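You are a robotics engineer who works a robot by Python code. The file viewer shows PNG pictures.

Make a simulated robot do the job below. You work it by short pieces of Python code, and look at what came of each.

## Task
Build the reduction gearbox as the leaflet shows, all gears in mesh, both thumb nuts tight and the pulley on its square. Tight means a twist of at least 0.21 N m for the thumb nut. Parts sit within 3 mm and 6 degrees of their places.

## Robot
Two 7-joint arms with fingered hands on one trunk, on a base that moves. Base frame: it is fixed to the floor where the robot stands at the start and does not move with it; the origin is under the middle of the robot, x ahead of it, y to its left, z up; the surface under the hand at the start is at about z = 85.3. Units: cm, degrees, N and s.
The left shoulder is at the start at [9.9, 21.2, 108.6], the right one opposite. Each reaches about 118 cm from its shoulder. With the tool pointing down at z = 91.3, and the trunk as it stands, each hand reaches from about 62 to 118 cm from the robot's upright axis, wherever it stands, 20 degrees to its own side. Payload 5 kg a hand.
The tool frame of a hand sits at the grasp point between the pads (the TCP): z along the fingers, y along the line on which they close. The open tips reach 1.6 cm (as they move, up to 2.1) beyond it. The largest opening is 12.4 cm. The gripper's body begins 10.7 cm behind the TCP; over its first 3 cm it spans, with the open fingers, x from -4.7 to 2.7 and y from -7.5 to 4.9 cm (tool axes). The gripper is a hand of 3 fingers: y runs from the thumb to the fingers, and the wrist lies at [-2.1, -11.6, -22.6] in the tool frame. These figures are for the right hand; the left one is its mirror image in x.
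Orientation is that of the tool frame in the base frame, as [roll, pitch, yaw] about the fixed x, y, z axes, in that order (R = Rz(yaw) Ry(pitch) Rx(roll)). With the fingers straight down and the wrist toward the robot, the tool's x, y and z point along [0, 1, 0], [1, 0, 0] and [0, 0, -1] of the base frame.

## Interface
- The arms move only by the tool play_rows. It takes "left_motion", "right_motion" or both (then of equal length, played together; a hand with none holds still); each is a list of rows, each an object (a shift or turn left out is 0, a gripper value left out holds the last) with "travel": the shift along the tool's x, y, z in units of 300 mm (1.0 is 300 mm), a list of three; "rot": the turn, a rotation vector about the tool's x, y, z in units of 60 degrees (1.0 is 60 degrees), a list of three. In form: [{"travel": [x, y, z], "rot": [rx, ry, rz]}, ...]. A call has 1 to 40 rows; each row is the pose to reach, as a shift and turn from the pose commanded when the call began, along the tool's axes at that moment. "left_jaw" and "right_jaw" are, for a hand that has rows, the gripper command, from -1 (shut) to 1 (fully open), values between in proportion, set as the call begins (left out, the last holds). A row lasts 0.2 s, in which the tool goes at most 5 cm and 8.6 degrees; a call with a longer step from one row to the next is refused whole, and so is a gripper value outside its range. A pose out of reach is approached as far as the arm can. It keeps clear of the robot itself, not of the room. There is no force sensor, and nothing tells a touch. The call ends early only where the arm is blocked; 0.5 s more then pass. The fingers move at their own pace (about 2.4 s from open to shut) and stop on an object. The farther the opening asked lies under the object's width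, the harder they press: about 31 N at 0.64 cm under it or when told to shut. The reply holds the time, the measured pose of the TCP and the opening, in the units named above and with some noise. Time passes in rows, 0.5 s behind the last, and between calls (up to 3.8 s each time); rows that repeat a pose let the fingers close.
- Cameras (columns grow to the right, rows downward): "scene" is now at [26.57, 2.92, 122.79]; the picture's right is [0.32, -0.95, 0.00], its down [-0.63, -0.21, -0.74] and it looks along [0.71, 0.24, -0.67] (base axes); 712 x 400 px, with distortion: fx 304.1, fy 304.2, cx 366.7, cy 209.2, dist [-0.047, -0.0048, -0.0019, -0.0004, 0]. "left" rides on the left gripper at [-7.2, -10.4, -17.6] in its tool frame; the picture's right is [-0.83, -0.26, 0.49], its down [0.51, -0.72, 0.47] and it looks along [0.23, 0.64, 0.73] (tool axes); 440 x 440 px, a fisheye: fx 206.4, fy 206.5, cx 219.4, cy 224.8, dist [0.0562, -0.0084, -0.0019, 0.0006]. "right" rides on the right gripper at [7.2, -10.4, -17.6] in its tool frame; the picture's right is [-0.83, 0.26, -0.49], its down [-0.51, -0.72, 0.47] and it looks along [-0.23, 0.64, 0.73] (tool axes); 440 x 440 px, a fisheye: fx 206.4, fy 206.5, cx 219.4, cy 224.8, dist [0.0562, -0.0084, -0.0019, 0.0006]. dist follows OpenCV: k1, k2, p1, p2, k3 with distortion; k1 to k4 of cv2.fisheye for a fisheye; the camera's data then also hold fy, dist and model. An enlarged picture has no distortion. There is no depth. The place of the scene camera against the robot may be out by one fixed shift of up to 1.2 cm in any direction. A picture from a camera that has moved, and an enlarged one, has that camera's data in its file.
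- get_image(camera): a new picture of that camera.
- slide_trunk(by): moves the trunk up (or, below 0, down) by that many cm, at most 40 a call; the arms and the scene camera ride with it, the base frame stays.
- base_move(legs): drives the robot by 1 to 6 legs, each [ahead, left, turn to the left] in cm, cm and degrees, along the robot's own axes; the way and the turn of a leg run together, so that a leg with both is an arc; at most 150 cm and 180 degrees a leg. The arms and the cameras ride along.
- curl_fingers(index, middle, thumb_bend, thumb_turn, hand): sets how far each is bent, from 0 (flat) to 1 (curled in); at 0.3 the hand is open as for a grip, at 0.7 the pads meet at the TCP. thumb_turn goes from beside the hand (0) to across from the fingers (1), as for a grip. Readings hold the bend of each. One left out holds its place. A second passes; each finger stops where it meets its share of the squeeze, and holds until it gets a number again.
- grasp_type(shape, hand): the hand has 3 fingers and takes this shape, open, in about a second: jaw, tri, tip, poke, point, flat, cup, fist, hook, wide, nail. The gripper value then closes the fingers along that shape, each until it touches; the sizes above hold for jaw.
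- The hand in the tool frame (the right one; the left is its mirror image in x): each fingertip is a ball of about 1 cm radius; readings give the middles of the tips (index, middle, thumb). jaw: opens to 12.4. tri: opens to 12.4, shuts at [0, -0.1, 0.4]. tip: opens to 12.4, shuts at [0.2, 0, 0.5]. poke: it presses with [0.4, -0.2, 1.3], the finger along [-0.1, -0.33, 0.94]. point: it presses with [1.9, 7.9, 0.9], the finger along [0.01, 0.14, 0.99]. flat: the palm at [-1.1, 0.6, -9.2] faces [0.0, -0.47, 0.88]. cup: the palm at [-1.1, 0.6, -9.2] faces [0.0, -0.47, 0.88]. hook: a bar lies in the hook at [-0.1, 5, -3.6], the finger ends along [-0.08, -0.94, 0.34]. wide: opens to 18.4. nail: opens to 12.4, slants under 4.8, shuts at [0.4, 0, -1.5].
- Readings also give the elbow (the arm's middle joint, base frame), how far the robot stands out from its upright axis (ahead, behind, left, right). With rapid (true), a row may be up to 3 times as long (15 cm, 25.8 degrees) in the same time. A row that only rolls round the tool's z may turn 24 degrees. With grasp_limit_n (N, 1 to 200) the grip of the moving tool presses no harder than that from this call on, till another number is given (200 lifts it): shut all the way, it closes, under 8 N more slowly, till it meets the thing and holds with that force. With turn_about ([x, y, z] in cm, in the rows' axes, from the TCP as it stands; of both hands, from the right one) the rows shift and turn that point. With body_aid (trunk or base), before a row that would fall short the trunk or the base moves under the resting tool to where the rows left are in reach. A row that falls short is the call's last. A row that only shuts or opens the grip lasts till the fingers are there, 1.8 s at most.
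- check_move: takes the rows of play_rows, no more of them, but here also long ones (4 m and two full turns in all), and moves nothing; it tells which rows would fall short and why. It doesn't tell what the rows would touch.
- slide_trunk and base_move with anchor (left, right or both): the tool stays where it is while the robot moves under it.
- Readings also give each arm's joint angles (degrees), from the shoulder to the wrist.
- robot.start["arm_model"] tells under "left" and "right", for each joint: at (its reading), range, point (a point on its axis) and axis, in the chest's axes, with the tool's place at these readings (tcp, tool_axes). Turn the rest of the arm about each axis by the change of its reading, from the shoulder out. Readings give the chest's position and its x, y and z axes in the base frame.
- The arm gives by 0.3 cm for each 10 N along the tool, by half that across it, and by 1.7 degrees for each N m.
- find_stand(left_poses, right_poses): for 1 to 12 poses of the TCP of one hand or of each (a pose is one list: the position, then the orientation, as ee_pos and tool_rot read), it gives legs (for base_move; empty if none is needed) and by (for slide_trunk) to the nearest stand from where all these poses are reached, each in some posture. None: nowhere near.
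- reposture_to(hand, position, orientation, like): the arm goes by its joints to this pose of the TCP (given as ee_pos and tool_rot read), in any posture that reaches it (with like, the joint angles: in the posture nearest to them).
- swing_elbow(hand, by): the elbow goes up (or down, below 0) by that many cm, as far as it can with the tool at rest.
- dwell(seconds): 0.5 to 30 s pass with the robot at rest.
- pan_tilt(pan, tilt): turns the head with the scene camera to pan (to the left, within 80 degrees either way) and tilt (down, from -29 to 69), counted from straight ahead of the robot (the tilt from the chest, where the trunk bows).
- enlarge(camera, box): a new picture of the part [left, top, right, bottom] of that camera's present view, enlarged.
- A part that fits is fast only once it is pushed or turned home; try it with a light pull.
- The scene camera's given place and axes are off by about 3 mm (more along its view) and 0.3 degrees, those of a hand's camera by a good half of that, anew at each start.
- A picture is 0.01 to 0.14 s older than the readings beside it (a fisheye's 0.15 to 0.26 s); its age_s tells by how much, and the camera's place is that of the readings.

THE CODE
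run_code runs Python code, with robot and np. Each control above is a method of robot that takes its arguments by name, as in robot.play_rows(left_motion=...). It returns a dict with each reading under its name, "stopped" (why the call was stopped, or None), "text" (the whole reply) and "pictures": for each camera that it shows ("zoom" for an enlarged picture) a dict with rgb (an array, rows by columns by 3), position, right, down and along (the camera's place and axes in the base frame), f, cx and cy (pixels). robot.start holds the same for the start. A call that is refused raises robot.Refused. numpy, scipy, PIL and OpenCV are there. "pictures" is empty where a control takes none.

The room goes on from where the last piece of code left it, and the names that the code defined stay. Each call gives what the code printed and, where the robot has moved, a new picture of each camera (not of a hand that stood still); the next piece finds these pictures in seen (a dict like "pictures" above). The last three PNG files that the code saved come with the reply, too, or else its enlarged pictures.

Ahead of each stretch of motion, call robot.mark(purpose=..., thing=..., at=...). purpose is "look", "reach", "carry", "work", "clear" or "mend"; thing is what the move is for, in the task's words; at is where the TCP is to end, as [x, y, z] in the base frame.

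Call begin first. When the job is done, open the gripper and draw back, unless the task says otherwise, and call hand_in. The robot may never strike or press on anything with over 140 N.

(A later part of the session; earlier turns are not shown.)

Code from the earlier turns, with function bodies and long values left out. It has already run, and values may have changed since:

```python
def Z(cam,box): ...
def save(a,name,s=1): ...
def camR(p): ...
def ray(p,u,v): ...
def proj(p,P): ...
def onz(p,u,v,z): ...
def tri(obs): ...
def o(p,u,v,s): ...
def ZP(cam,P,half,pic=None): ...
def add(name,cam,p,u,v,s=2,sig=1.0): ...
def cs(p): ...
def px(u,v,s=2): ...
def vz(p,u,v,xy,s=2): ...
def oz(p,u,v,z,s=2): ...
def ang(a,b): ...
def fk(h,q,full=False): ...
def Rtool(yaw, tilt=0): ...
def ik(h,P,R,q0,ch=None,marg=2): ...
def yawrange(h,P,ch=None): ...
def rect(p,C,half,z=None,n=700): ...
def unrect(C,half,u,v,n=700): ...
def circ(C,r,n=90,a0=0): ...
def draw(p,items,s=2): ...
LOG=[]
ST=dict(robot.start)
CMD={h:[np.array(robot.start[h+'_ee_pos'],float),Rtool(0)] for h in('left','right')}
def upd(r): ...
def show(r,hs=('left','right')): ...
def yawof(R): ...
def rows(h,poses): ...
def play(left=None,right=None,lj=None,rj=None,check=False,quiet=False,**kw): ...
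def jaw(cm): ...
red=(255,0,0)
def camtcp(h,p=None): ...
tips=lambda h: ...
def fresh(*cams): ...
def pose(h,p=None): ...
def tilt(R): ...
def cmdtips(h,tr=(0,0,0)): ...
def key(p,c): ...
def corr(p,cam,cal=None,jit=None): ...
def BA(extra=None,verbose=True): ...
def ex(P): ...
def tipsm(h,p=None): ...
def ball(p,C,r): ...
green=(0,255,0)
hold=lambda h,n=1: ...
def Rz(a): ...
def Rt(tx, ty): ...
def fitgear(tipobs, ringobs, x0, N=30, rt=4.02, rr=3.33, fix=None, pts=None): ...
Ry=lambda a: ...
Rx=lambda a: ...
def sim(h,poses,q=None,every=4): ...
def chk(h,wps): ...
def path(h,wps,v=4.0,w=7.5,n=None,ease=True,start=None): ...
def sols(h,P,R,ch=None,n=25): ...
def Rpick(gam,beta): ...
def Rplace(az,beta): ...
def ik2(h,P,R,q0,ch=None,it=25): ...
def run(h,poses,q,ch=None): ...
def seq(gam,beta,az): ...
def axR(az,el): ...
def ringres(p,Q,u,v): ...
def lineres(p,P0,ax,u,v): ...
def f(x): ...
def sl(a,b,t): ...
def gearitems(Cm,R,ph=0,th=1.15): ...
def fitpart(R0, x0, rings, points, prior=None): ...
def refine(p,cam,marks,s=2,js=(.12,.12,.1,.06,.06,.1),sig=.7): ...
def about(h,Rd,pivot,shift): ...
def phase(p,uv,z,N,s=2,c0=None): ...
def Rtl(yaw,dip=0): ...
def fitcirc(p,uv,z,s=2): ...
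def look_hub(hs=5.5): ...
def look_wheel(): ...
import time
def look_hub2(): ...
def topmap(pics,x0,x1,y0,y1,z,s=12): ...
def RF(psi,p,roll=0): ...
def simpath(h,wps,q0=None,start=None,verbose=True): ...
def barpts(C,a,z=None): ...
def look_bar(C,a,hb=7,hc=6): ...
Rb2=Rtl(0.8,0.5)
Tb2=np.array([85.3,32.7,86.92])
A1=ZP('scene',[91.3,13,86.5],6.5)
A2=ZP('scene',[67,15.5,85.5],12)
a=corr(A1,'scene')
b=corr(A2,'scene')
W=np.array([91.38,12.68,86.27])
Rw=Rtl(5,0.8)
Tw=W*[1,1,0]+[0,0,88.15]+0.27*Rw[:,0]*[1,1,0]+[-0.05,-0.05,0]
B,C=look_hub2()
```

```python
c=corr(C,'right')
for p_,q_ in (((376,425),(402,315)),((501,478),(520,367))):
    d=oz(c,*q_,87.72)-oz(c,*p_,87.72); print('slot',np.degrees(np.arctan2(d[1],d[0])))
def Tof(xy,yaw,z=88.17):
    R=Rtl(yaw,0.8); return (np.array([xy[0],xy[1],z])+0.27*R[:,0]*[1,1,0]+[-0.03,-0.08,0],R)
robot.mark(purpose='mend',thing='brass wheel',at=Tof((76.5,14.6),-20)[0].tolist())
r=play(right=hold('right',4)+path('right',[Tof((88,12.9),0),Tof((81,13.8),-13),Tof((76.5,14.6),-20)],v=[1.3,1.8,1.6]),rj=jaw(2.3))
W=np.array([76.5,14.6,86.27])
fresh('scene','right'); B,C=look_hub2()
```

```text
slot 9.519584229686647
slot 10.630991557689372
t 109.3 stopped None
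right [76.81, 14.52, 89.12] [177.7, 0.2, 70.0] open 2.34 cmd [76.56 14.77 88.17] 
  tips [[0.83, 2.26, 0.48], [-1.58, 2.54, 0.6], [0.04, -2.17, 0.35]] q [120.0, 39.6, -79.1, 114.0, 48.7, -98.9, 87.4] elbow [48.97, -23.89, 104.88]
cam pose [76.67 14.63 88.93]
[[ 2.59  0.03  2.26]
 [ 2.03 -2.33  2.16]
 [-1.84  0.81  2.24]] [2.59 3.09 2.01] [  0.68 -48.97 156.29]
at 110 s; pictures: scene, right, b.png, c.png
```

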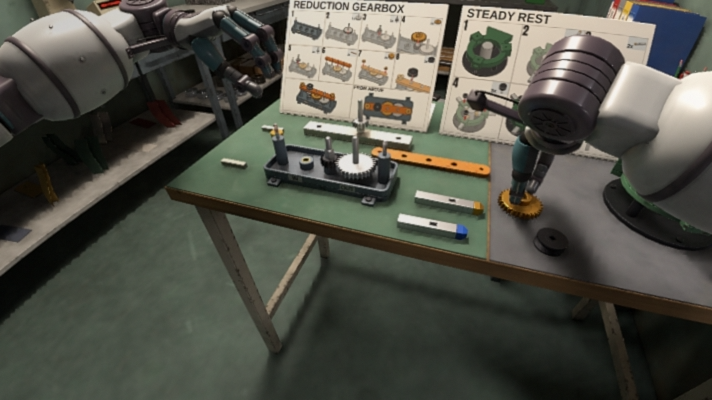

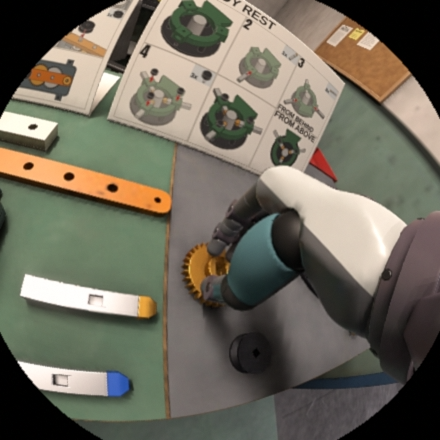

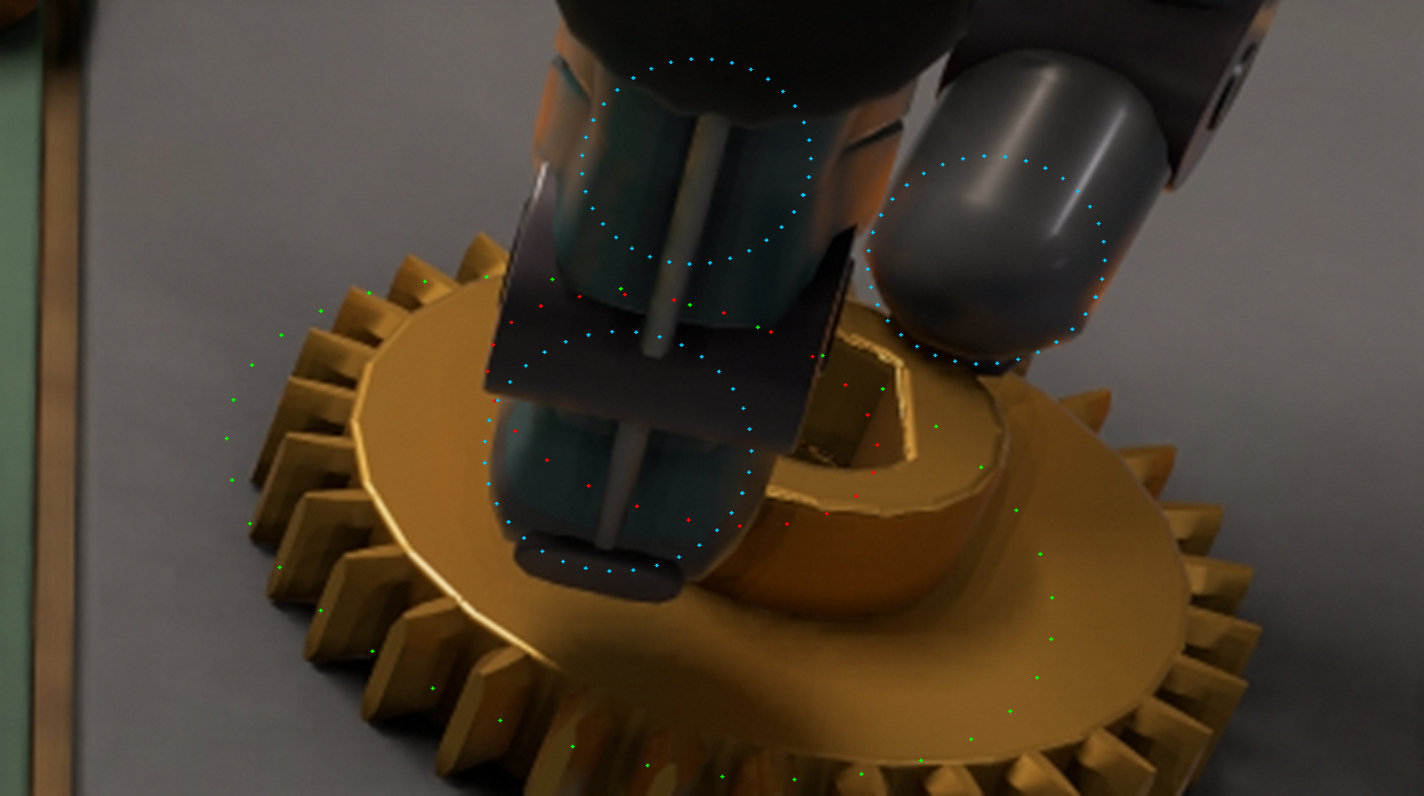

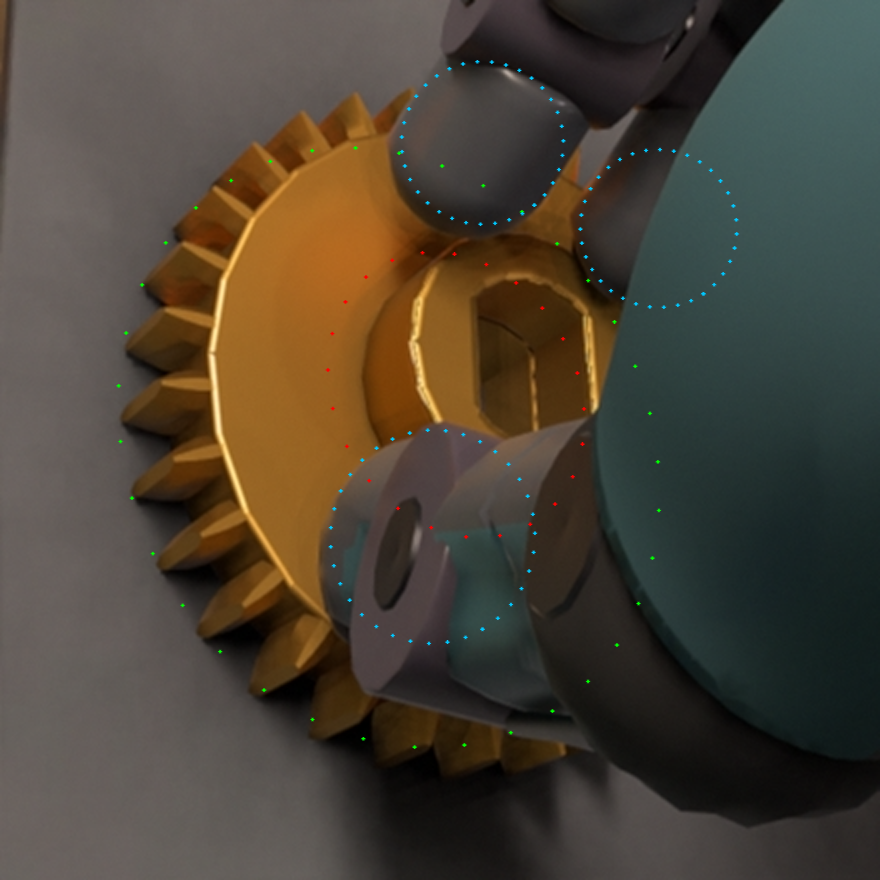

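```python
b=corr(B,'scene'); c=corr(C,'right')
print(fitcirc(b,[(355,425),(368,365),(410,312),(480,280),(368,488),(402,548),(462,607),(550,665),(800,752),(920,762),(1030,748),(1120,712),(1178,650),(1188,580),(1160,505)],86.52))
print(fitcirc(c,[(213,352),(225,280),(252,218),(295,172),(350,142),(218,435),(245,512),(290,582)],86.52))
for p_,q_ in (((477,410),(475,297)),((596,400),(586,313))):
    d=oz(c,*q_,87.72)-oz(c,*p_,87.72); print('slot',np.degrees(np.arctan2(d[1],d[0])))
d=oz(b,900,365,87.72)-oz(b,912,458,87.72); print('slot',np.degrees(np.arctan2(d[1],d[0])))
```

```text
(array([77.1 , 13.51,  3.41]), array([-0.03, -0.03,  0.01, -0.02, -0.  ,  0.03,  0.03,  0.02, -0.  ,
       -0.01, -0.04, -0.02,  0.  ,  0.02,  0.04]))
(array([76.98, 13.59,  3.36]), array([-0.02, -0.01,  0.01,  0.01, -0.  ,  0.02,  0.01, -0.01]))
slot -1.7857532820474238
slot 2.443406526978888
slot 0.726509962105322
at 110 s; pictures: none, as the robot has not moved
```

```python
def Tp(xy,yaw,z=88.22,yo=0.7):
    R=Rtl(yaw,0.5); return (np.array([xy[0],xy[1],z])+(0.36*R[:,0]-yo*R[:,1])*[1,1,0]+[0,-0.05,0],R)
robot.mark(purpose='mend',thing='brass wheel',at=Tp((67.3,16.6),-12)[0].tolist())
r=play(right=path('right',[Tp((76.8,14.0),-20,89.3,.1),Tp((77.05,13.55),-20,89.0,.1),Tp((77.05,13.55),-20,88.22,.15)],v=[1,.6,.6])[:-1]
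       +path('right',[Tp((75.3,14.2),-20),Tp((72.5,15.25),-19),Tp((70.2,15.9),-15),Tp((67.3,16.6),-12)],v=[.9,1.2,1.2,1.2],start=list(Tp((77.05,13.55),-20,88.22,.15))),rj=jaw(3.9))
W=np.array([67.3,16.6,86.27])
fresh('scene','right'); B,C=look_hub2()
```

```text
t 113.4 stopped None
right [66.7, 17.1, 88.06] [179.7, -0.2, 77.9] open 3.78 cmd [66.69 17.05 88.22] 
  tips [[0.8, 2.95, 0.59], [-1.7, 2.86, 0.46], [0.03, -2.99, 0.36]] q [117.8, 42.3, -77.8, 127.9, 51.2, -101.1, 90.0] elbow [47.12, -25.73, 103.94]
cam pose [66.82 17.17 88.28]
[[ 2.58  0.74  1.44]
 [ 1.96 -1.69  1.56]
 [-3.4   1.23  1.62]] [2.68 2.59 3.61] [ 15.98 -40.68 160.11]
at 113 s; pictures: scene, right, b.png, c.png
```

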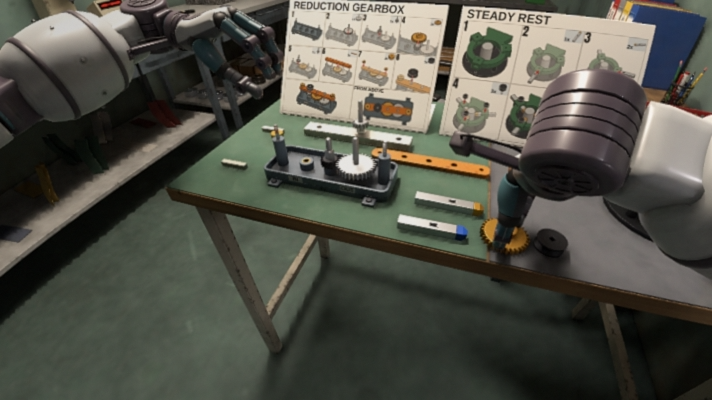

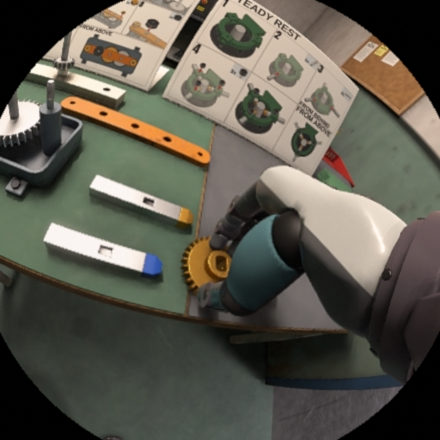

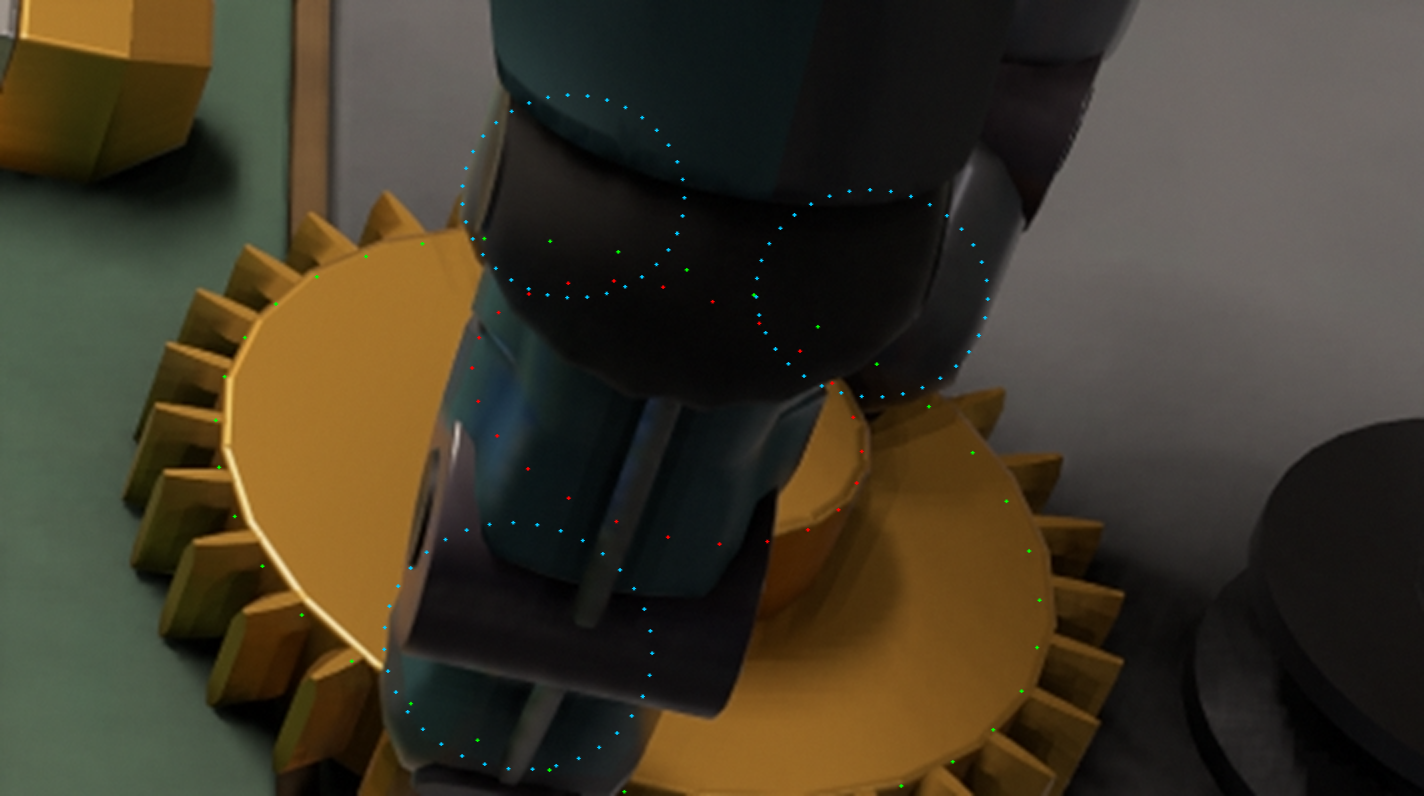

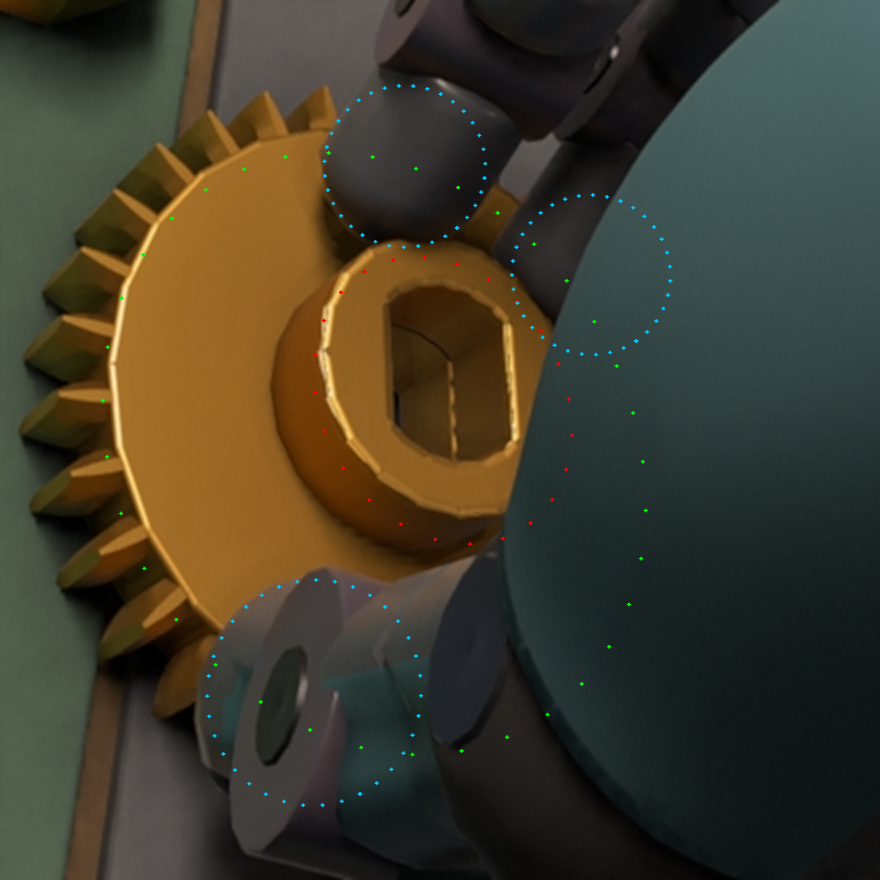

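```python
b=corr(B,'scene'); c=corr(C,'right')
print(fitcirc(b,[(227,440),(230,378),(262,308),(318,270),(385,240),(252,520),(305,597),(380,668),(790,795),(900,785),(990,730),(1045,660),(1050,570),(1015,480)],86.52)[0])
print(fitcirc(c,[(112,365),(122,295),(150,228),(195,175),(260,140),(118,445),(145,525),(192,592)],86.52)[0])
for p_,q_ in (((392,425),(388,305)),((516,440),(508,320))):
    d=oz(c,*q_,87.72)-oz(c,*p_,87.72); print('slot',np.degrees(np.arctan2(d[1],d[0])))
def chest(dx=0,dy=0):
    return (np.array(ST['chest position'])+[dx,dy,0],np.array(ST['chest axes']).T)
def simp(h,wps,q0,start,ch,verbose=False):
    q=np.array(q0,float); s=start; W_=99; E=0; out=[]
    for P,R in wps:
        Q,w_,e=run(h,path(h,[(P,R)],start=s,ease=False),q,ch); q=Q[-1]; s=[np.array(P,float),R]; W_=min(W_,w_); E=max(E,e)
        PP=fk(h,q,True)[2]
        if verbose: print('  ',np.round(P,1),'err',e,'marg',w_,'q',np.round(q),'elbow',np.round(ch[0]+ch[1]@PP[3]),'wrist',np.round(ch[0]+ch[1]@PP[5]))
    return q,W_,E
qr=ST['right_joint angles']
for dx in (0,-8,-14):
  for psi in (15,30):
    print('dx',dx,'psi',psi)
    Rp=RF(psi,8); Pp=np.array([59.6,16,86])
    q0,_,_=simp('right',[([62,17,91],Rtool(-15))],qr,CMD['right'],chest())
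    simp('right',[([57+dx*.5,15,92],RF(psi/2,55)),(Pp-4*Rp[:,2],Rp),(Pp,Rp),(Pp+[2,2,9],RF(psi+10,15)),([68,38,100],RF(75,35))],q0,[np.array([62+dx,17,91.]),Rtool(-15)],chest(dx),True)
```

```text
[67.47 16.5   3.41]
[67.65 16.58  3.37]
slot 7.856941705330157
slot 7.912994571785423
dx 0 psi 15
   [57. 15. 92.] err 2.36 marg 1.0 q [138.  47. -99. 143.  43. -93. 102.] elbow [ 45. -29. 115.] wrist [ 44.  16. 110.]
   [55.8 15.  86.6] err 10.35 marg 1.0 q [ 132.   51. -115.  143.   -3.  -80.  104.] elbow [ 42. -31. 110.] wrist [44. 11. 98.]
   [59.6 16.  86. ] err 0.0 marg 5.9 q [ 105.   54. -121.  136.  -77.  -91.  113.] elbow [ 38. -33.  96.] wrist [37.  8. 78.]
   [61.6 18.  95. ] err 0.46 marg 1.0 q [ 114.   61. -112.  143.  -61.  -70.  115.] elbow [ 35. -37. 102.] wrist [40.  6. 89.]
   [ 68  38 100] err 0.02 marg 1.6 q [111.  44. -78. 116. -48.   6. 129.] elbow [ 45. -27. 100.] wrist [ 64.  13. 103.]
dx 0 psi 30
   [57. 15. 92.] err 1.5 marg 1.0 q [137.  49. -98. 143.  44. -90.  99.] elbow [ 44. -30. 115.] wrist [ 44.  14. 111.]
   [56.2 14.  86.6] err 9.24 marg 1.0 q [ 123.   67. -105.  143.   -7.  -52.   96.] elbow [ 32. -39. 106.] wrist [45.  3. 98.]
   [59.6 16.  86. ] err 0.01 marg 10.6 q [  93.   64. -104.  133.  -87.  -67.  129.] elbow [ 29. -38.  94.] wrist [40.  2. 78.]
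   [61.6 18.  95. ] err 0.0 marg 5.1 q [101.  69. -94. 139. -73. -46. 133.] elbow [ 28. -40. 100.] wrist [44.  0. 90.]
   [ 68  38 100] err 0.02 marg 6.9 q [110.  44. -77. 116. -52.   7. 133.] elbow [ 45. -27.  99.] wrist [ 64.  13. 103.]
dx -8 psi 15
   [53. 15. 92.] err 2.64 marg 1.0 q [ 136.   49. -101.  143.   34.  -89.   99.] elbow [ 35. -30. 114.] wrist [ 37.  14. 109.]
   [55.8 15.  86.6] err 6.06 marg 1.0 q [ 132.   54. -113.  143.   -2.  -78.  102.] elbow [ 33. -33. 110.] wrist [36. 10. 99.]
   [59.6 16.  86. ] err 0.01 marg 13.7 q [ 105.   53. -114.  128.  -71.  -84.  118.] elbow [ 31. -32.  96.] wrist [37.  8. 78.]
   [61.6 18.  95. ] err 0.01 marg 9.9 q [ 110.   60. -101.  134.  -57.  -62.  118.] elbow [ 28. -36. 100.] wrist [40.  6. 90.]
   [ 68  38 100] err 0.02 marg 11.6 q [102.  37. -65. 104. -54.  19. 130.] elbow [ 39. -22.  94.] wrist [ 64.  13. 103.]
dx -8 psi 30
   [53. 15. 92.] err 1.79 marg 1.0 q [136.  51. -99. 143.  37. -85.  96.] elbow [ 34. -31. 113.] wrist [ 37.  13. 109.]
   [56.2 14.  86.6] err 5.14 marg 1.0 q [ 126.   64. -106.  143.   -4.  -59.   96.] elbow [ 26. -38. 107.] wrist [37.  5. 99.]
   [59.6 16.  86. ] err 0.01 marg 19.1 q [  98.   60. -103.  125.  -84.  -65.  135.] elbow [ 25. -36.  95.] wrist [40.  2. 78.]
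   [61.6 18.  95. ] err 0.0 marg 15.1 q [105.  64. -94. 129. -74. -43. 139.] elbow [ 24. -38. 100.] wrist [44.  0. 90.]
   [ 68  38 100] err 3.01 marg 1.0 q [120.  47. -91. 113. -88.  -8. 171.] elbow [ 37. -29. 105.] wrist [ 58.  10. 101.]
dx -14 psi 15
   [50. 15. 92.] err 2.14 marg 1.0 q [ 134.   52. -103.  143.   23.  -84.   96.] elbow [ 28. -32. 112.] wrist [ 31.  12. 106.]
   [55.8 15.  86.6] err 2.81 marg 1.0 q [ 132.   55. -112.  143.   -2.  -78.  101.] elbow [ 26. -33. 110.] wrist [ 31.  10. 100.]
   [59.6 16.  86. ] err 0.01 marg 20.3 q [ 106.   51. -110.  121.  -69.  -80.  122.] elbow [ 26. -31.  96.] wrist [37.  8. 78.]
   [61.6 18.  95. ] err 0.02 marg 17.7 q [111.  57. -99. 126. -56. -58. 122.] elbow [ 24. -34. 100.] wrist [40.  6. 90.]
   [ 68  38 100] err 0.02 marg 19.6 q [ 97.  29. -53.  93. -61.  30. 130.] elbow [ 34. -17.  89.] wrist [ 64.  13. 103.]
dx -14 psi 30
   [50. 15. 92.] err 1.4 marg 1.0 q [133.  54. -99. 143.  28. -79.  92.] elbow [ 26. -33. 112.] wrist [ 31.  11. 108.]
   [56.2 14.  86.6] err 1.99 marg 1.0 q [ 127.   63. -106.  143.   -4.  -62.   96.] elbow [ 21. -37. 108.] wrist [ 31.   5. 100.]
   [59.6 16.  86. ] err 0.01 marg 26.3 q [ 100.   57. -101.  118.  -82.  -62.  140.] elbow [ 22. -34.  95.] wrist [40.  2. 78.]
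   [61.6 18.  95. ] err 0.0 marg 23.2 q [107.  61. -93. 121. -75. -40. 145.] elbow [ 21. -36. 100.] wrist [44.  0. 90.]
   [ 68  38 100] err 2.16 marg 1.0 q [117.  48. -90. 108. -91. -13. 171.] elbow [ 30. -29. 103.] wrist [55.  8. 99.]
at 113 s; pictures: none, as the robot has not moved
```

```python
def HO(Ch,psi,p,rho=10):
    RR=RF(psi,p); a=RR[:,1]; yL=np.cos(np.radians(rho))*(-RR[:,0])+np.sin(np.radians(rho))*RR[:,2]; zL=-a
    RLh=np.stack([np.cross(yL,zL),yL,zL],1)
    return (np.array(Ch)-2.6*RR[:,2],RR),(np.array(Ch,float),RLh)
dx=-14; ch=chest(dx); Rp=RF(20,8); Pp=np.array([59.7,16,86])
qp,e=ik('right',Pp,Rp,[103,54,-106,120,-75,-72,130],ch)
ql=ST['left_joint angles']; sL=[CMD['left'][0]+[dx,0,0],CMD['left'][1]]
res=[]; t0=time.time()
for Ch in ([66,34,98],[66,42,100],[72,34,100],[64,28,97]):
  for psi in (45,60,75):
    for p in (15,30):
        if time.time()-t0>200: break
        (TR,RR),(TL,RLh)=HO(Ch,psi,p)
        q1,w1,e1=simp('right',[(Pp+[2,2,8],RF(25,12)),(TR,RR)],qp,[Pp,Rp],ch)
        q2,w2,e2=simp('left',[(TL-6*RLh[:,2],RLh),(TL,RLh)],ql,sL,ch)
        q3,w3,e3=simp('left',[([74.3,50.9,100],Rtool(3)),([74.3,50.9,91],Rtool(3))],q2,[TL,RLh],ch)
        print(Ch,psi,p,'R',w1,e1,np.round(q1),'L',w2,e2,np.round(q2),'place',w3,e3,np.round(q3))
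```

```text
[66, 34, 98] 45 15 R 19.6 0.01 [108.  45. -87. 115. -63. -36. 132.] L 2.6 0.02 [-31. 135.  72.  96. 110. -50.  17.] place 12.8 0 [-31. 132.  64.  96.  73. -57.  58.]
[66, 34, 98] 45 30 R 19.6 0.01 [120.  46. -93. 118. -30. -30. 111.] L 1.9 0.02 [-38. 135.  77.  90. 126. -53.   9.] place 13.6 0 [-31. 132.  63.  96.  73. -56.  58.]
[66, 34, 98] 60 15 R 1.0 1.0 [ 125.   45. -107.  108.  -88.  -39.  171.] L 1.9 0.02 [-27. 135.  67. 102.  98. -48.  41.] place 12.9 0 [-31. 132.  64.  96.  73. -57.  58.]
[66, 34, 98] 60 30 R 19.6 0.02 [106.  46. -74. 110. -60.  -2. 137.] L 1.1 0.02 [-31. 132.  69.  97. 115. -44.  32.] place 13.8 0.01 [-31. 132.  63.  96.  73. -56.  58.]
[66, 34, 98] 75 15 R 1.0 2.81 [ 120.   50. -103.  110.  -93.  -38.  171.] L 1.1 0.02 [-25. 136.  66. 106.  85. -51.  66.] place 12.5 0.01 [-32. 132.  65.  96.  73. -57.  58.]
[66, 34, 98] 75 30 R 1.0 2.55 [120.  51. -96. 111. -91. -19. 171.] L 0.4 0.02 [-24. 132.  62. 104.  99. -39.  60.] place 13.6 0.01 [-30. 132.  63.  96.  73. -56.  58.]
[66, 42, 100] 45 15 R 19.6 0.01 [108.  36. -86. 113. -53. -38. 121.] L 2.5 0.02 [-30. 129.  72.  95. 115. -54.   8.] place 13.9 0.01 [-31. 132.  63.  96.  73. -56.  58.]
[66, 42, 100] 45 30 R 19.5 0.01 [121.  36. -91. 116. -21. -35. 104.] L 1.8 0.02 [-37. 129.  78.  87. 129. -59.   3.] place 13.8 0.01 [-31. 132.  63.  96.  73. -56.  58.]
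[66, 42, 100] 60 15 R 11.7 0.02 [107.  37. -82. 106. -87. -23. 160.] L 1.8 0.02 [-24. 128.  66. 100. 104. -50.  31.] place 13.7 0.01 [-30. 132.  63.  96.  73. -56.  58.]
[66, 42, 100] 60 30 R 19.6 0.01 [117.  38. -86. 108. -42. -11. 124.] L 1.1 0.02 [-30. 126.  71.  95. 120. -49.  23.] place 13.5 0.01 [-30. 132.  63.  96.  73. -56.  58.]
[66, 42, 100] 75 15 R 1.0 5.8 [118.  43. -96. 106. -92. -31. 171.] L 1.0 0.02 [-21. 129.  62. 105.  92. -51.  55.] place 13.9 0.01 [-31. 132.  63.  96.  73. -56.  58.]
[66, 42, 100] 75 30 R 1.0 4.33 [119.  43. -90. 107. -89. -11. 171.] L 0.4 0.02 [-23. 125.  62. 102. 106. -43.  48.] place 13.3 0.01 [-30. 132.  62.  96.  74. -56.  58.]
[72, 34, 100] 45 15 R 19.6 0.01 [108.  42. -83. 107. -66. -30. 138.] L 2.7 0.02 [-35. 140.  77.  84. 113. -55.  10.] place 8.8 0 [-32. 132.  65.  96.  73. -57.  58.]
[72, 34, 100] 45 30 R 19.6 0.01 [121.  43. -91. 109. -30. -24. 114.] L 2.1 0.02 [-41. 140.  82.  77. 127. -59.   5.] place 8.8 0 [-31. 132.  64.  96.  73. -57.  58.]
[72, 34, 100] 60 15 R 1.0 3.52 [116.  44. -92. 101. -91. -29. 171.] L 2.1 0.02 [-31. 139.  72.  90. 102. -51.  34.] place 9.5 0 [-32. 132.  65.  96.  72. -57.  58.]
[72, 34, 100] 60 30 R 19.6 0.02 [ 99.  39. -61. 100. -69.  10. 141.] L 1.3 0.02 [-35. 137.  75.  86. 118. -49.  26.] place 11.0 0 [-31. 132.  64.  96.  73. -57.  58.]
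[72, 34, 100] 75 15 R 1.0 4.21 [116.  48. -95. 105. -93. -32. 171.] L 1.2 0.02 [-29. 139.  70.  95.  90. -53.  57.] place 9.3 0.01 [-32. 131.  66.  96.  72. -58.  58.]
[72, 34, 100] 75 30 R 1.0 4.47 [117.  50. -89. 106. -91. -15. 171.] L 0.6 0.02 [-29. 136.  68.  93. 105. -43.  52.] place 11.7 0.01 [-31. 132.  64.  96.  73. -57.  58.]
[64, 28, 97] 45 15 R 19.6 0.01 [108.  52. -89. 119. -70. -36. 140.] L 2.6 0.02 [-32. 139.  73. 100. 105. -48.  26.] place 9.7 0 [-32. 132.  65.  96.  72. -57.  58.]
[64, 28, 97] 45 30 R 19.1 0.01 [118.  54. -92. 122. -36. -26. 116.] L 1.9 0.02 [-38. 138.  76.  94. 122. -49.  17.] place 10.9 0 [-31. 132.  64.  96.  73. -57.  58.]
[64, 28, 97] 60 15 R 1.0 2.54 [ 123.   53. -106.  113.  -92.  -38.  171.] L 1.9 0.02 [-29. 139.  70. 105.  92. -48.  51.] place 9.7 0.01 [-32. 131.  66.  96.  72. -58.  58.]
[64, 28, 97] 60 30 R 1.0 1.09 [111.  54. -82. 114. -91.  -7. 171.] L 1.1 0.02 [-31. 136.  69. 101. 109. -40.  41.] place 11.9 0.01 [-31. 132.  64.  96.  73. -57.  58.]
[64, 28, 97] 75 15 R 1.0 4.1 [ 127.   54. -113.  113.  -92.  -43.  171.] L 1.1 0.02 [-28. 140.  70. 108.  80. -54.  74.] place 9.1 0.01 [-33. 131.  66.  96.  72. -58.  58.]
[64, 28, 97] 75 30 R 1.0 3.64 [120.  57. -98. 115. -92. -21. 171.] L 0.4 0.02 [-26. 136.  63. 108.  91. -38.  72.] place 11.9 0.01 [-31. 132.  64.  96.  73. -57.  58.]
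at 113 s; pictures: none, as the robot has not moved
```

```python
Re=Rtl(-14,0.3); Te=np.array([61.85,17.05,88.28])
robot.mark(purpose='mend',thing='brass wheel',at=Te.tolist())
r=play(right=path('right',[([63.3,17.05,88.27],Re),(Te,Re)],v=[1.1,.6]))
W=np.array([62.65,16.5,86.27])
fresh('scene','right'); B,C=look_hub2()
```

```text
t 115.4 stopped None
right [61.87, 17.04, 88.23] [179.8, -0.2, 76.1] open 3.9 cmd [61.85 17.05 88.28] 
  tips [[0.8, 2.95, 0.59], [-1.65, 2.93, 0.39], [0.03, -2.99, 0.36]] q [121.3, 43.1, -81.4, 134.3, 54.0, -103.7, 98.0] elbow [46.74, -25.92, 105.67]
cam pose [61.8  17.14 88.14]
[[ 2.2   0.72  1.29]
 [ 1.6  -1.66  1.49]
 [-3.75  1.39  1.5 ]] [2.32 2.3  4.  ] [ 18.04 -46.02 159.68]
at 115 s; pictures: scene, right, b.png, c.png
```

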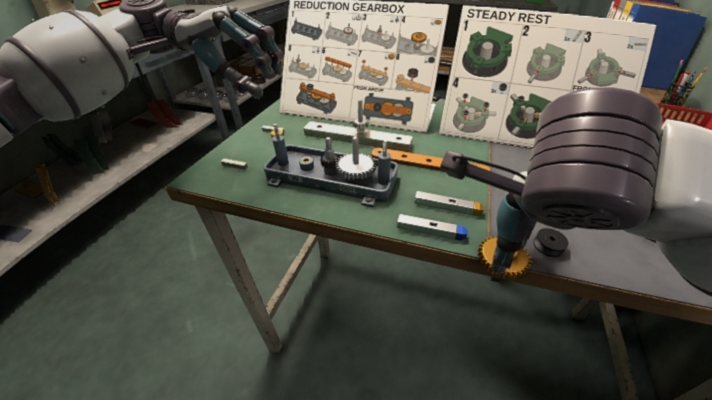

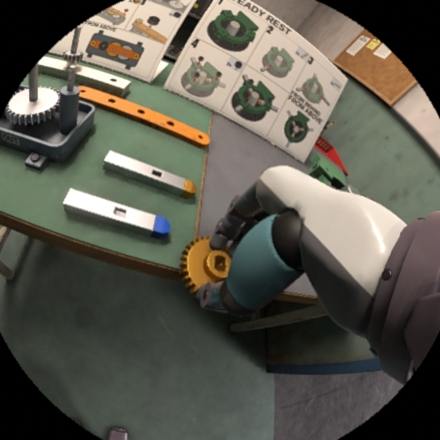

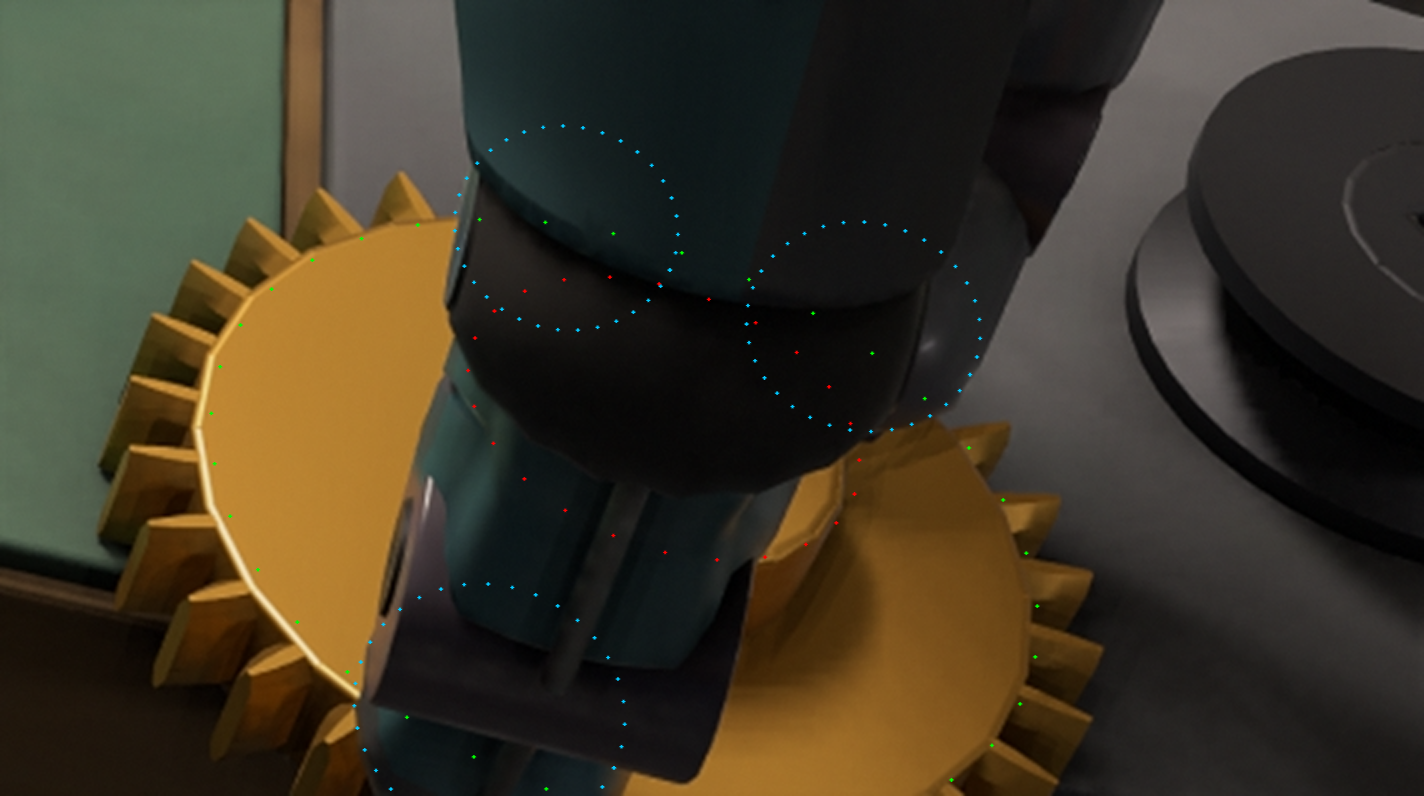

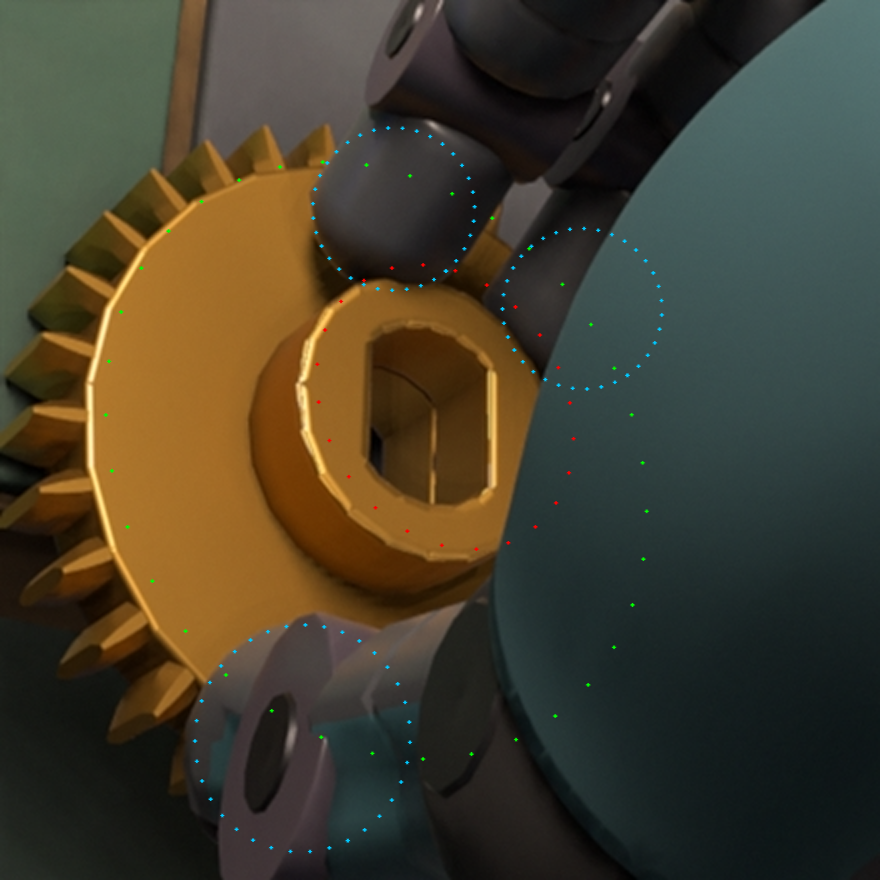

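```python
b=corr(B,'scene'); c=corr(C,'right')
print(fitcirc(b,[(198,428),(210,358),(248,295),(302,255),(372,228),(208,505),(250,590),(315,665),(990,750),(1025,680),(1030,600),(1005,510)],86.52)[0])
print(fitcirc(c,[(90,385),(106,315),(140,255),(190,205),(250,175),(92,465),(115,548),(160,635)],86.52)[0])
print('mat edge',oz(b,0,548,85.27),oz(b,105,571,85.27),'wood',oz(b,0,582,85.0),oz(b,160,620,85.0))
for p_,q_ in (((367,455),(369,340)),((494,487),(493,372))):
    d=oz(c,*q_,87.72)-oz(c,*p_,87.72); print('slot',np.degrees(np.arctan2(d[1],d[0])))
robot.mark(purpose='clear',thing='brass wheel',at=[48.2,17,91.5])
r=play(right=path('right',[(Te+[.35,-.1,.5],Re),(Te+[.4,-.1,3.2],Rtl(-10,0))],v=[.7,2]))
```

```text
[62.58 16.58  3.43]
[62.5  16.59  3.45]
mat edge [61.64 21.33 85.27] [61.67 20.43 85.27] wood [61.49 21.26 85.  ] [61.5  19.89 85.  ]
slot 3.332845202450468
slot 2.7823169068371696
t 116.5 stopped None
right [62.22, 16.97, 91.36] [179.9, 0.0, 80.2] open 3.84 cmd [62.25 16.95 91.48] 
  tips [[0.8, 2.95, 0.59], [-1.59, 2.91, 0.52], [0.03, -2.99, 0.36]] q [123.4, 44.0, -79.4, 133.7, 57.2, -101.9, 93.0] elbow [46.83, -26.89, 107.87]
at 117 s; pictures: scene, right
```

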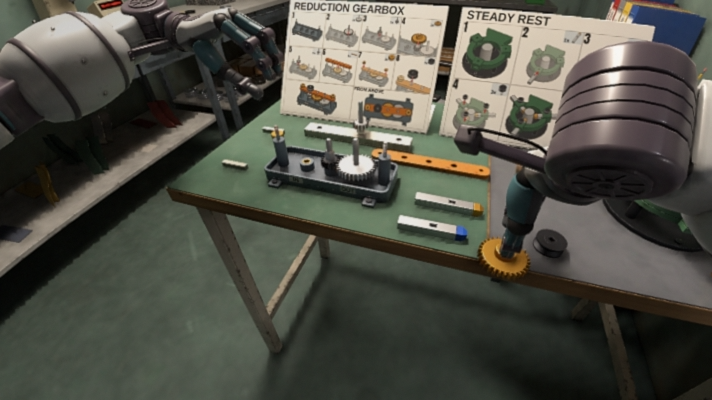

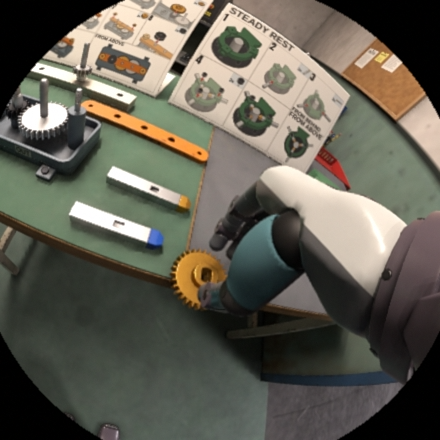

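```python
print([L['robot x, y, heading'] for L in LOG[-8:]])
b0=np.mean([L['robot x, y, heading'] for L in LOG[-8:]],0)
r=upd(robot.base_move(legs=[[-14,0,0]])); print(r['text'])
b1=np.array(r['robot x, y, heading'])
Rd=Rz(b1[2]-b0[2])
for h in CMD: CMD[h]=[np.array([b1[0],b1[1],0])+Rd@(CMD[h][0]-[b0[0],b0[1],0]),Rd@CMD[h][1]]
print(CMD['left'][0],CMD['right'][0])
CH=(np.array(ST['chest position']),np.array(ST['chest axes']).T)
```

```text
[[0.06, 25.26, 0.1], [0.06, 25.26, 0.1], [0.06, 25.26, 0.1], [0.06, 25.26, 0.1], [0.06, 25.26, 0.1], [0.06, 25.26, 0.1], [0.06, 25.26, 0.1], [0.06, 25.26, 0.1]]
time: 118.5
left_ee_pos: [58.86, 62.26, 104.56]
left_tool_rot: [134.9, 0.1, 0.1]
left_opening: 3.39
left_shape: jaw
left_bend: [0.59, 0.59, 0.59, 1.0]
left_fingertips: [[-0.89, 2.66, 0.53], [1.6, 2.71, 0.5], [0.02, -2.85, 0.29]]
left_joint angles: [-65.8, 112.6, 111.6, 77.1, 163.9, -83.0, -79.5]
left_elbow: [17.31, 89.02, 105.73]
right_ee_pos: [48.33, 16.93, 91.34]
right_tool_rot: [179.9, 0.0, 80.2]
right_opening: 3.84
right_shape: jaw
right_bend: [0.58, 0.57, 0.58, 1.0]
right_fingertips: [[0.8, 2.95, 0.59], [-1.59, 2.91, 0.52], [0.03, -2.99, 0.36]]
right_joint angles: [123.4, 44.0, -79.4, 133.7, 57.2, -101.9, 92.9]
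right_elbow: [32.74, -26.76, 107.94]
trunk travel left (down, up): [-27.6, 28.7]
robot x, y, heading: [-13.72, 25.12, -0.0]
stands out: [79.5, 29.7, 73.1, 60.1]
chest position: [-5.74, 25.25, 109.92]
chest axes: [[0.8077, -0.0008, -0.5896], [0.001, 1.0, -0.0001], [0.5896, -0.0005, 0.8077]]
head pan, tilt: [18.4, 41.9]
[ 59.28  61.73 104.5 ] [48.46 16.7  91.48]
at 118 s; pictures: scene, right, left
```

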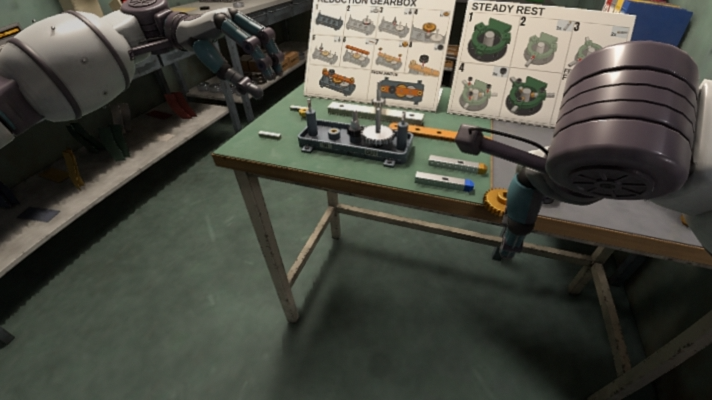

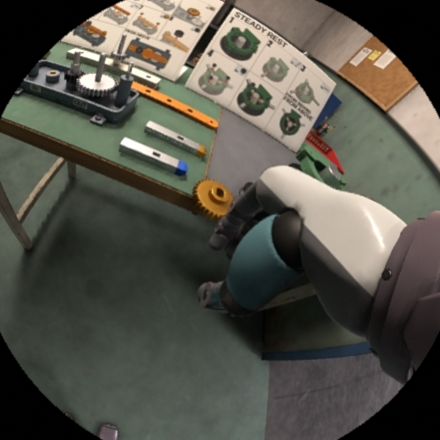

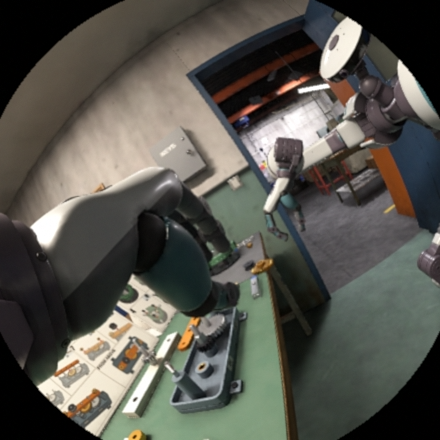

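```python
CMD['left'][0]=np.array([59.08,62.0,104.5]); CMD['right'][0]=np.array([48.33,16.95,91.48])
W=np.array([62.55,16.58,85.9]); Rp=RF(12,1)
Tp0=W-3.2*Rp[:,2]+0.22*Rp[:,0]; Tp0[2]=86.03; print(Tp0)
wps=[([53.5,16.2,91.3],RF(-2,62)),([55.3,15.5,88.8],RF(6,32)),(Tp0-3.6*Rp[:,2],Rp)]
ps=path('right',wps,w=7.8); print(len(ps))
r=play(right=ps+path('right',[(Tp0,Rp)],v=1,start=list(ps[-1])),check=True)
simp('right',wps+[(Tp0,Rp)],ST['right_joint angles'],CMD['right'],CH,True)
```

```text
[59.37 16.13 86.03]
14
20 every row is in reach
right fingertips at the last pose, as now bent (base frame): [[59.7, 17.3, 88.8], [60.2, 14.9, 88.8], [59.7, 16.5, 82.8]]
   [53.5 16.2 91.3] err 0.02 marg 4.1 q [125.  48. -94. 140.  21. -92.  94.] elbow [ 30. -29. 108.] wrist [ 33.  15. 106.]
   [55.3 15.5 88.8] err 0.01 marg 2.4 q [106.  54. -98. 139. -32. -81.  98.] elbow [ 25. -33.  98.] wrist [30. 11. 91.]
   [55.9 15.4 86.1] err 0.01 marg 7.7 q [ 87.  52. -93. 122. -82. -79. 118.] elbow [ 21. -32.  88.] wrist [34.  9. 75.]
   [59.4 16.1 86. ] err 0.0 marg 26.6 q [ 88.  50. -91. 117. -80. -76. 120.] elbow [ 22. -30.  88.] wrist [38.  9. 75.]
at 118 s; pictures: scene
```

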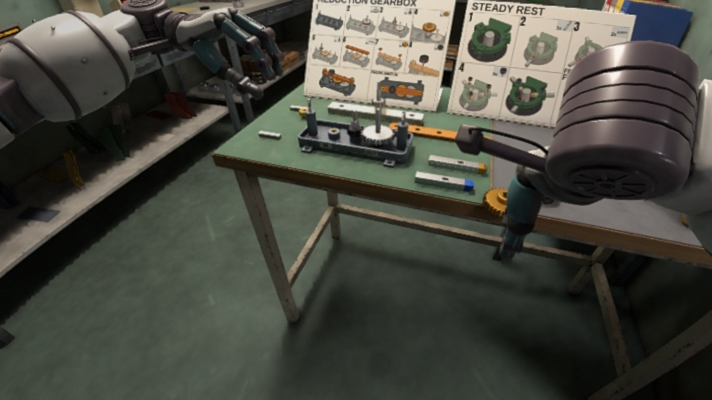

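```python
robot.mark(purpose='reach',thing='brass wheel',at=Tp0.tolist())
r=play(right=ps)
fresh('scene','right','left')
def wheelitems(C,R=np.eye(3),ph=0):
    C=np.array(C,float)  # C: mid-plane of the disc
    f=lambda z,r_,n,a0=0: C+circ([0,0,z],r_,n,a0)@R.T
    return [(f(1.85,1.55,18),red),(f(.62,3.41,30,ph),green),(f(-.62,4.0,30,ph),(255,255,0))]
def look_w(C,R=np.eye(3),cams=('scene','right'),half=9,hs=('right',)):
    out={}
    for cn,n in zip(cams,'abc'):
        Zq=ZP(cn,C,half*(1.3 if cn=='scene' else 1)); q=corr(Zq,cn); out[cn]=q
        it=wheelitems(C,R)
        for h in hs: it+=[(ball(q,t,rr),(0,200,255)) for t,rr in zip(tipsm(h),(.9,.9,1.0))]
        save(draw(q,it),n+'.png')
    return out
V=look_w(W,cams=('scene','right','left'))
```

```text
t 121.9 stopped None
right [55.68, 15.6, 85.9] [91.2, 0.1, 102.5] open 3.88 cmd [55.85 15.38 86.09] 
  tips [[0.8, 2.95, 0.59], [-1.59, 2.91, 0.52], [0.03, -2.99, 0.36]] q [99.0, 50.5, -107.7, 121.4, -78.1, -86.4, 119.8] elbow [25.05, -30.61, 93.02]
at 122 s; pictures: scene, right, a.png, b.png, c.png
```

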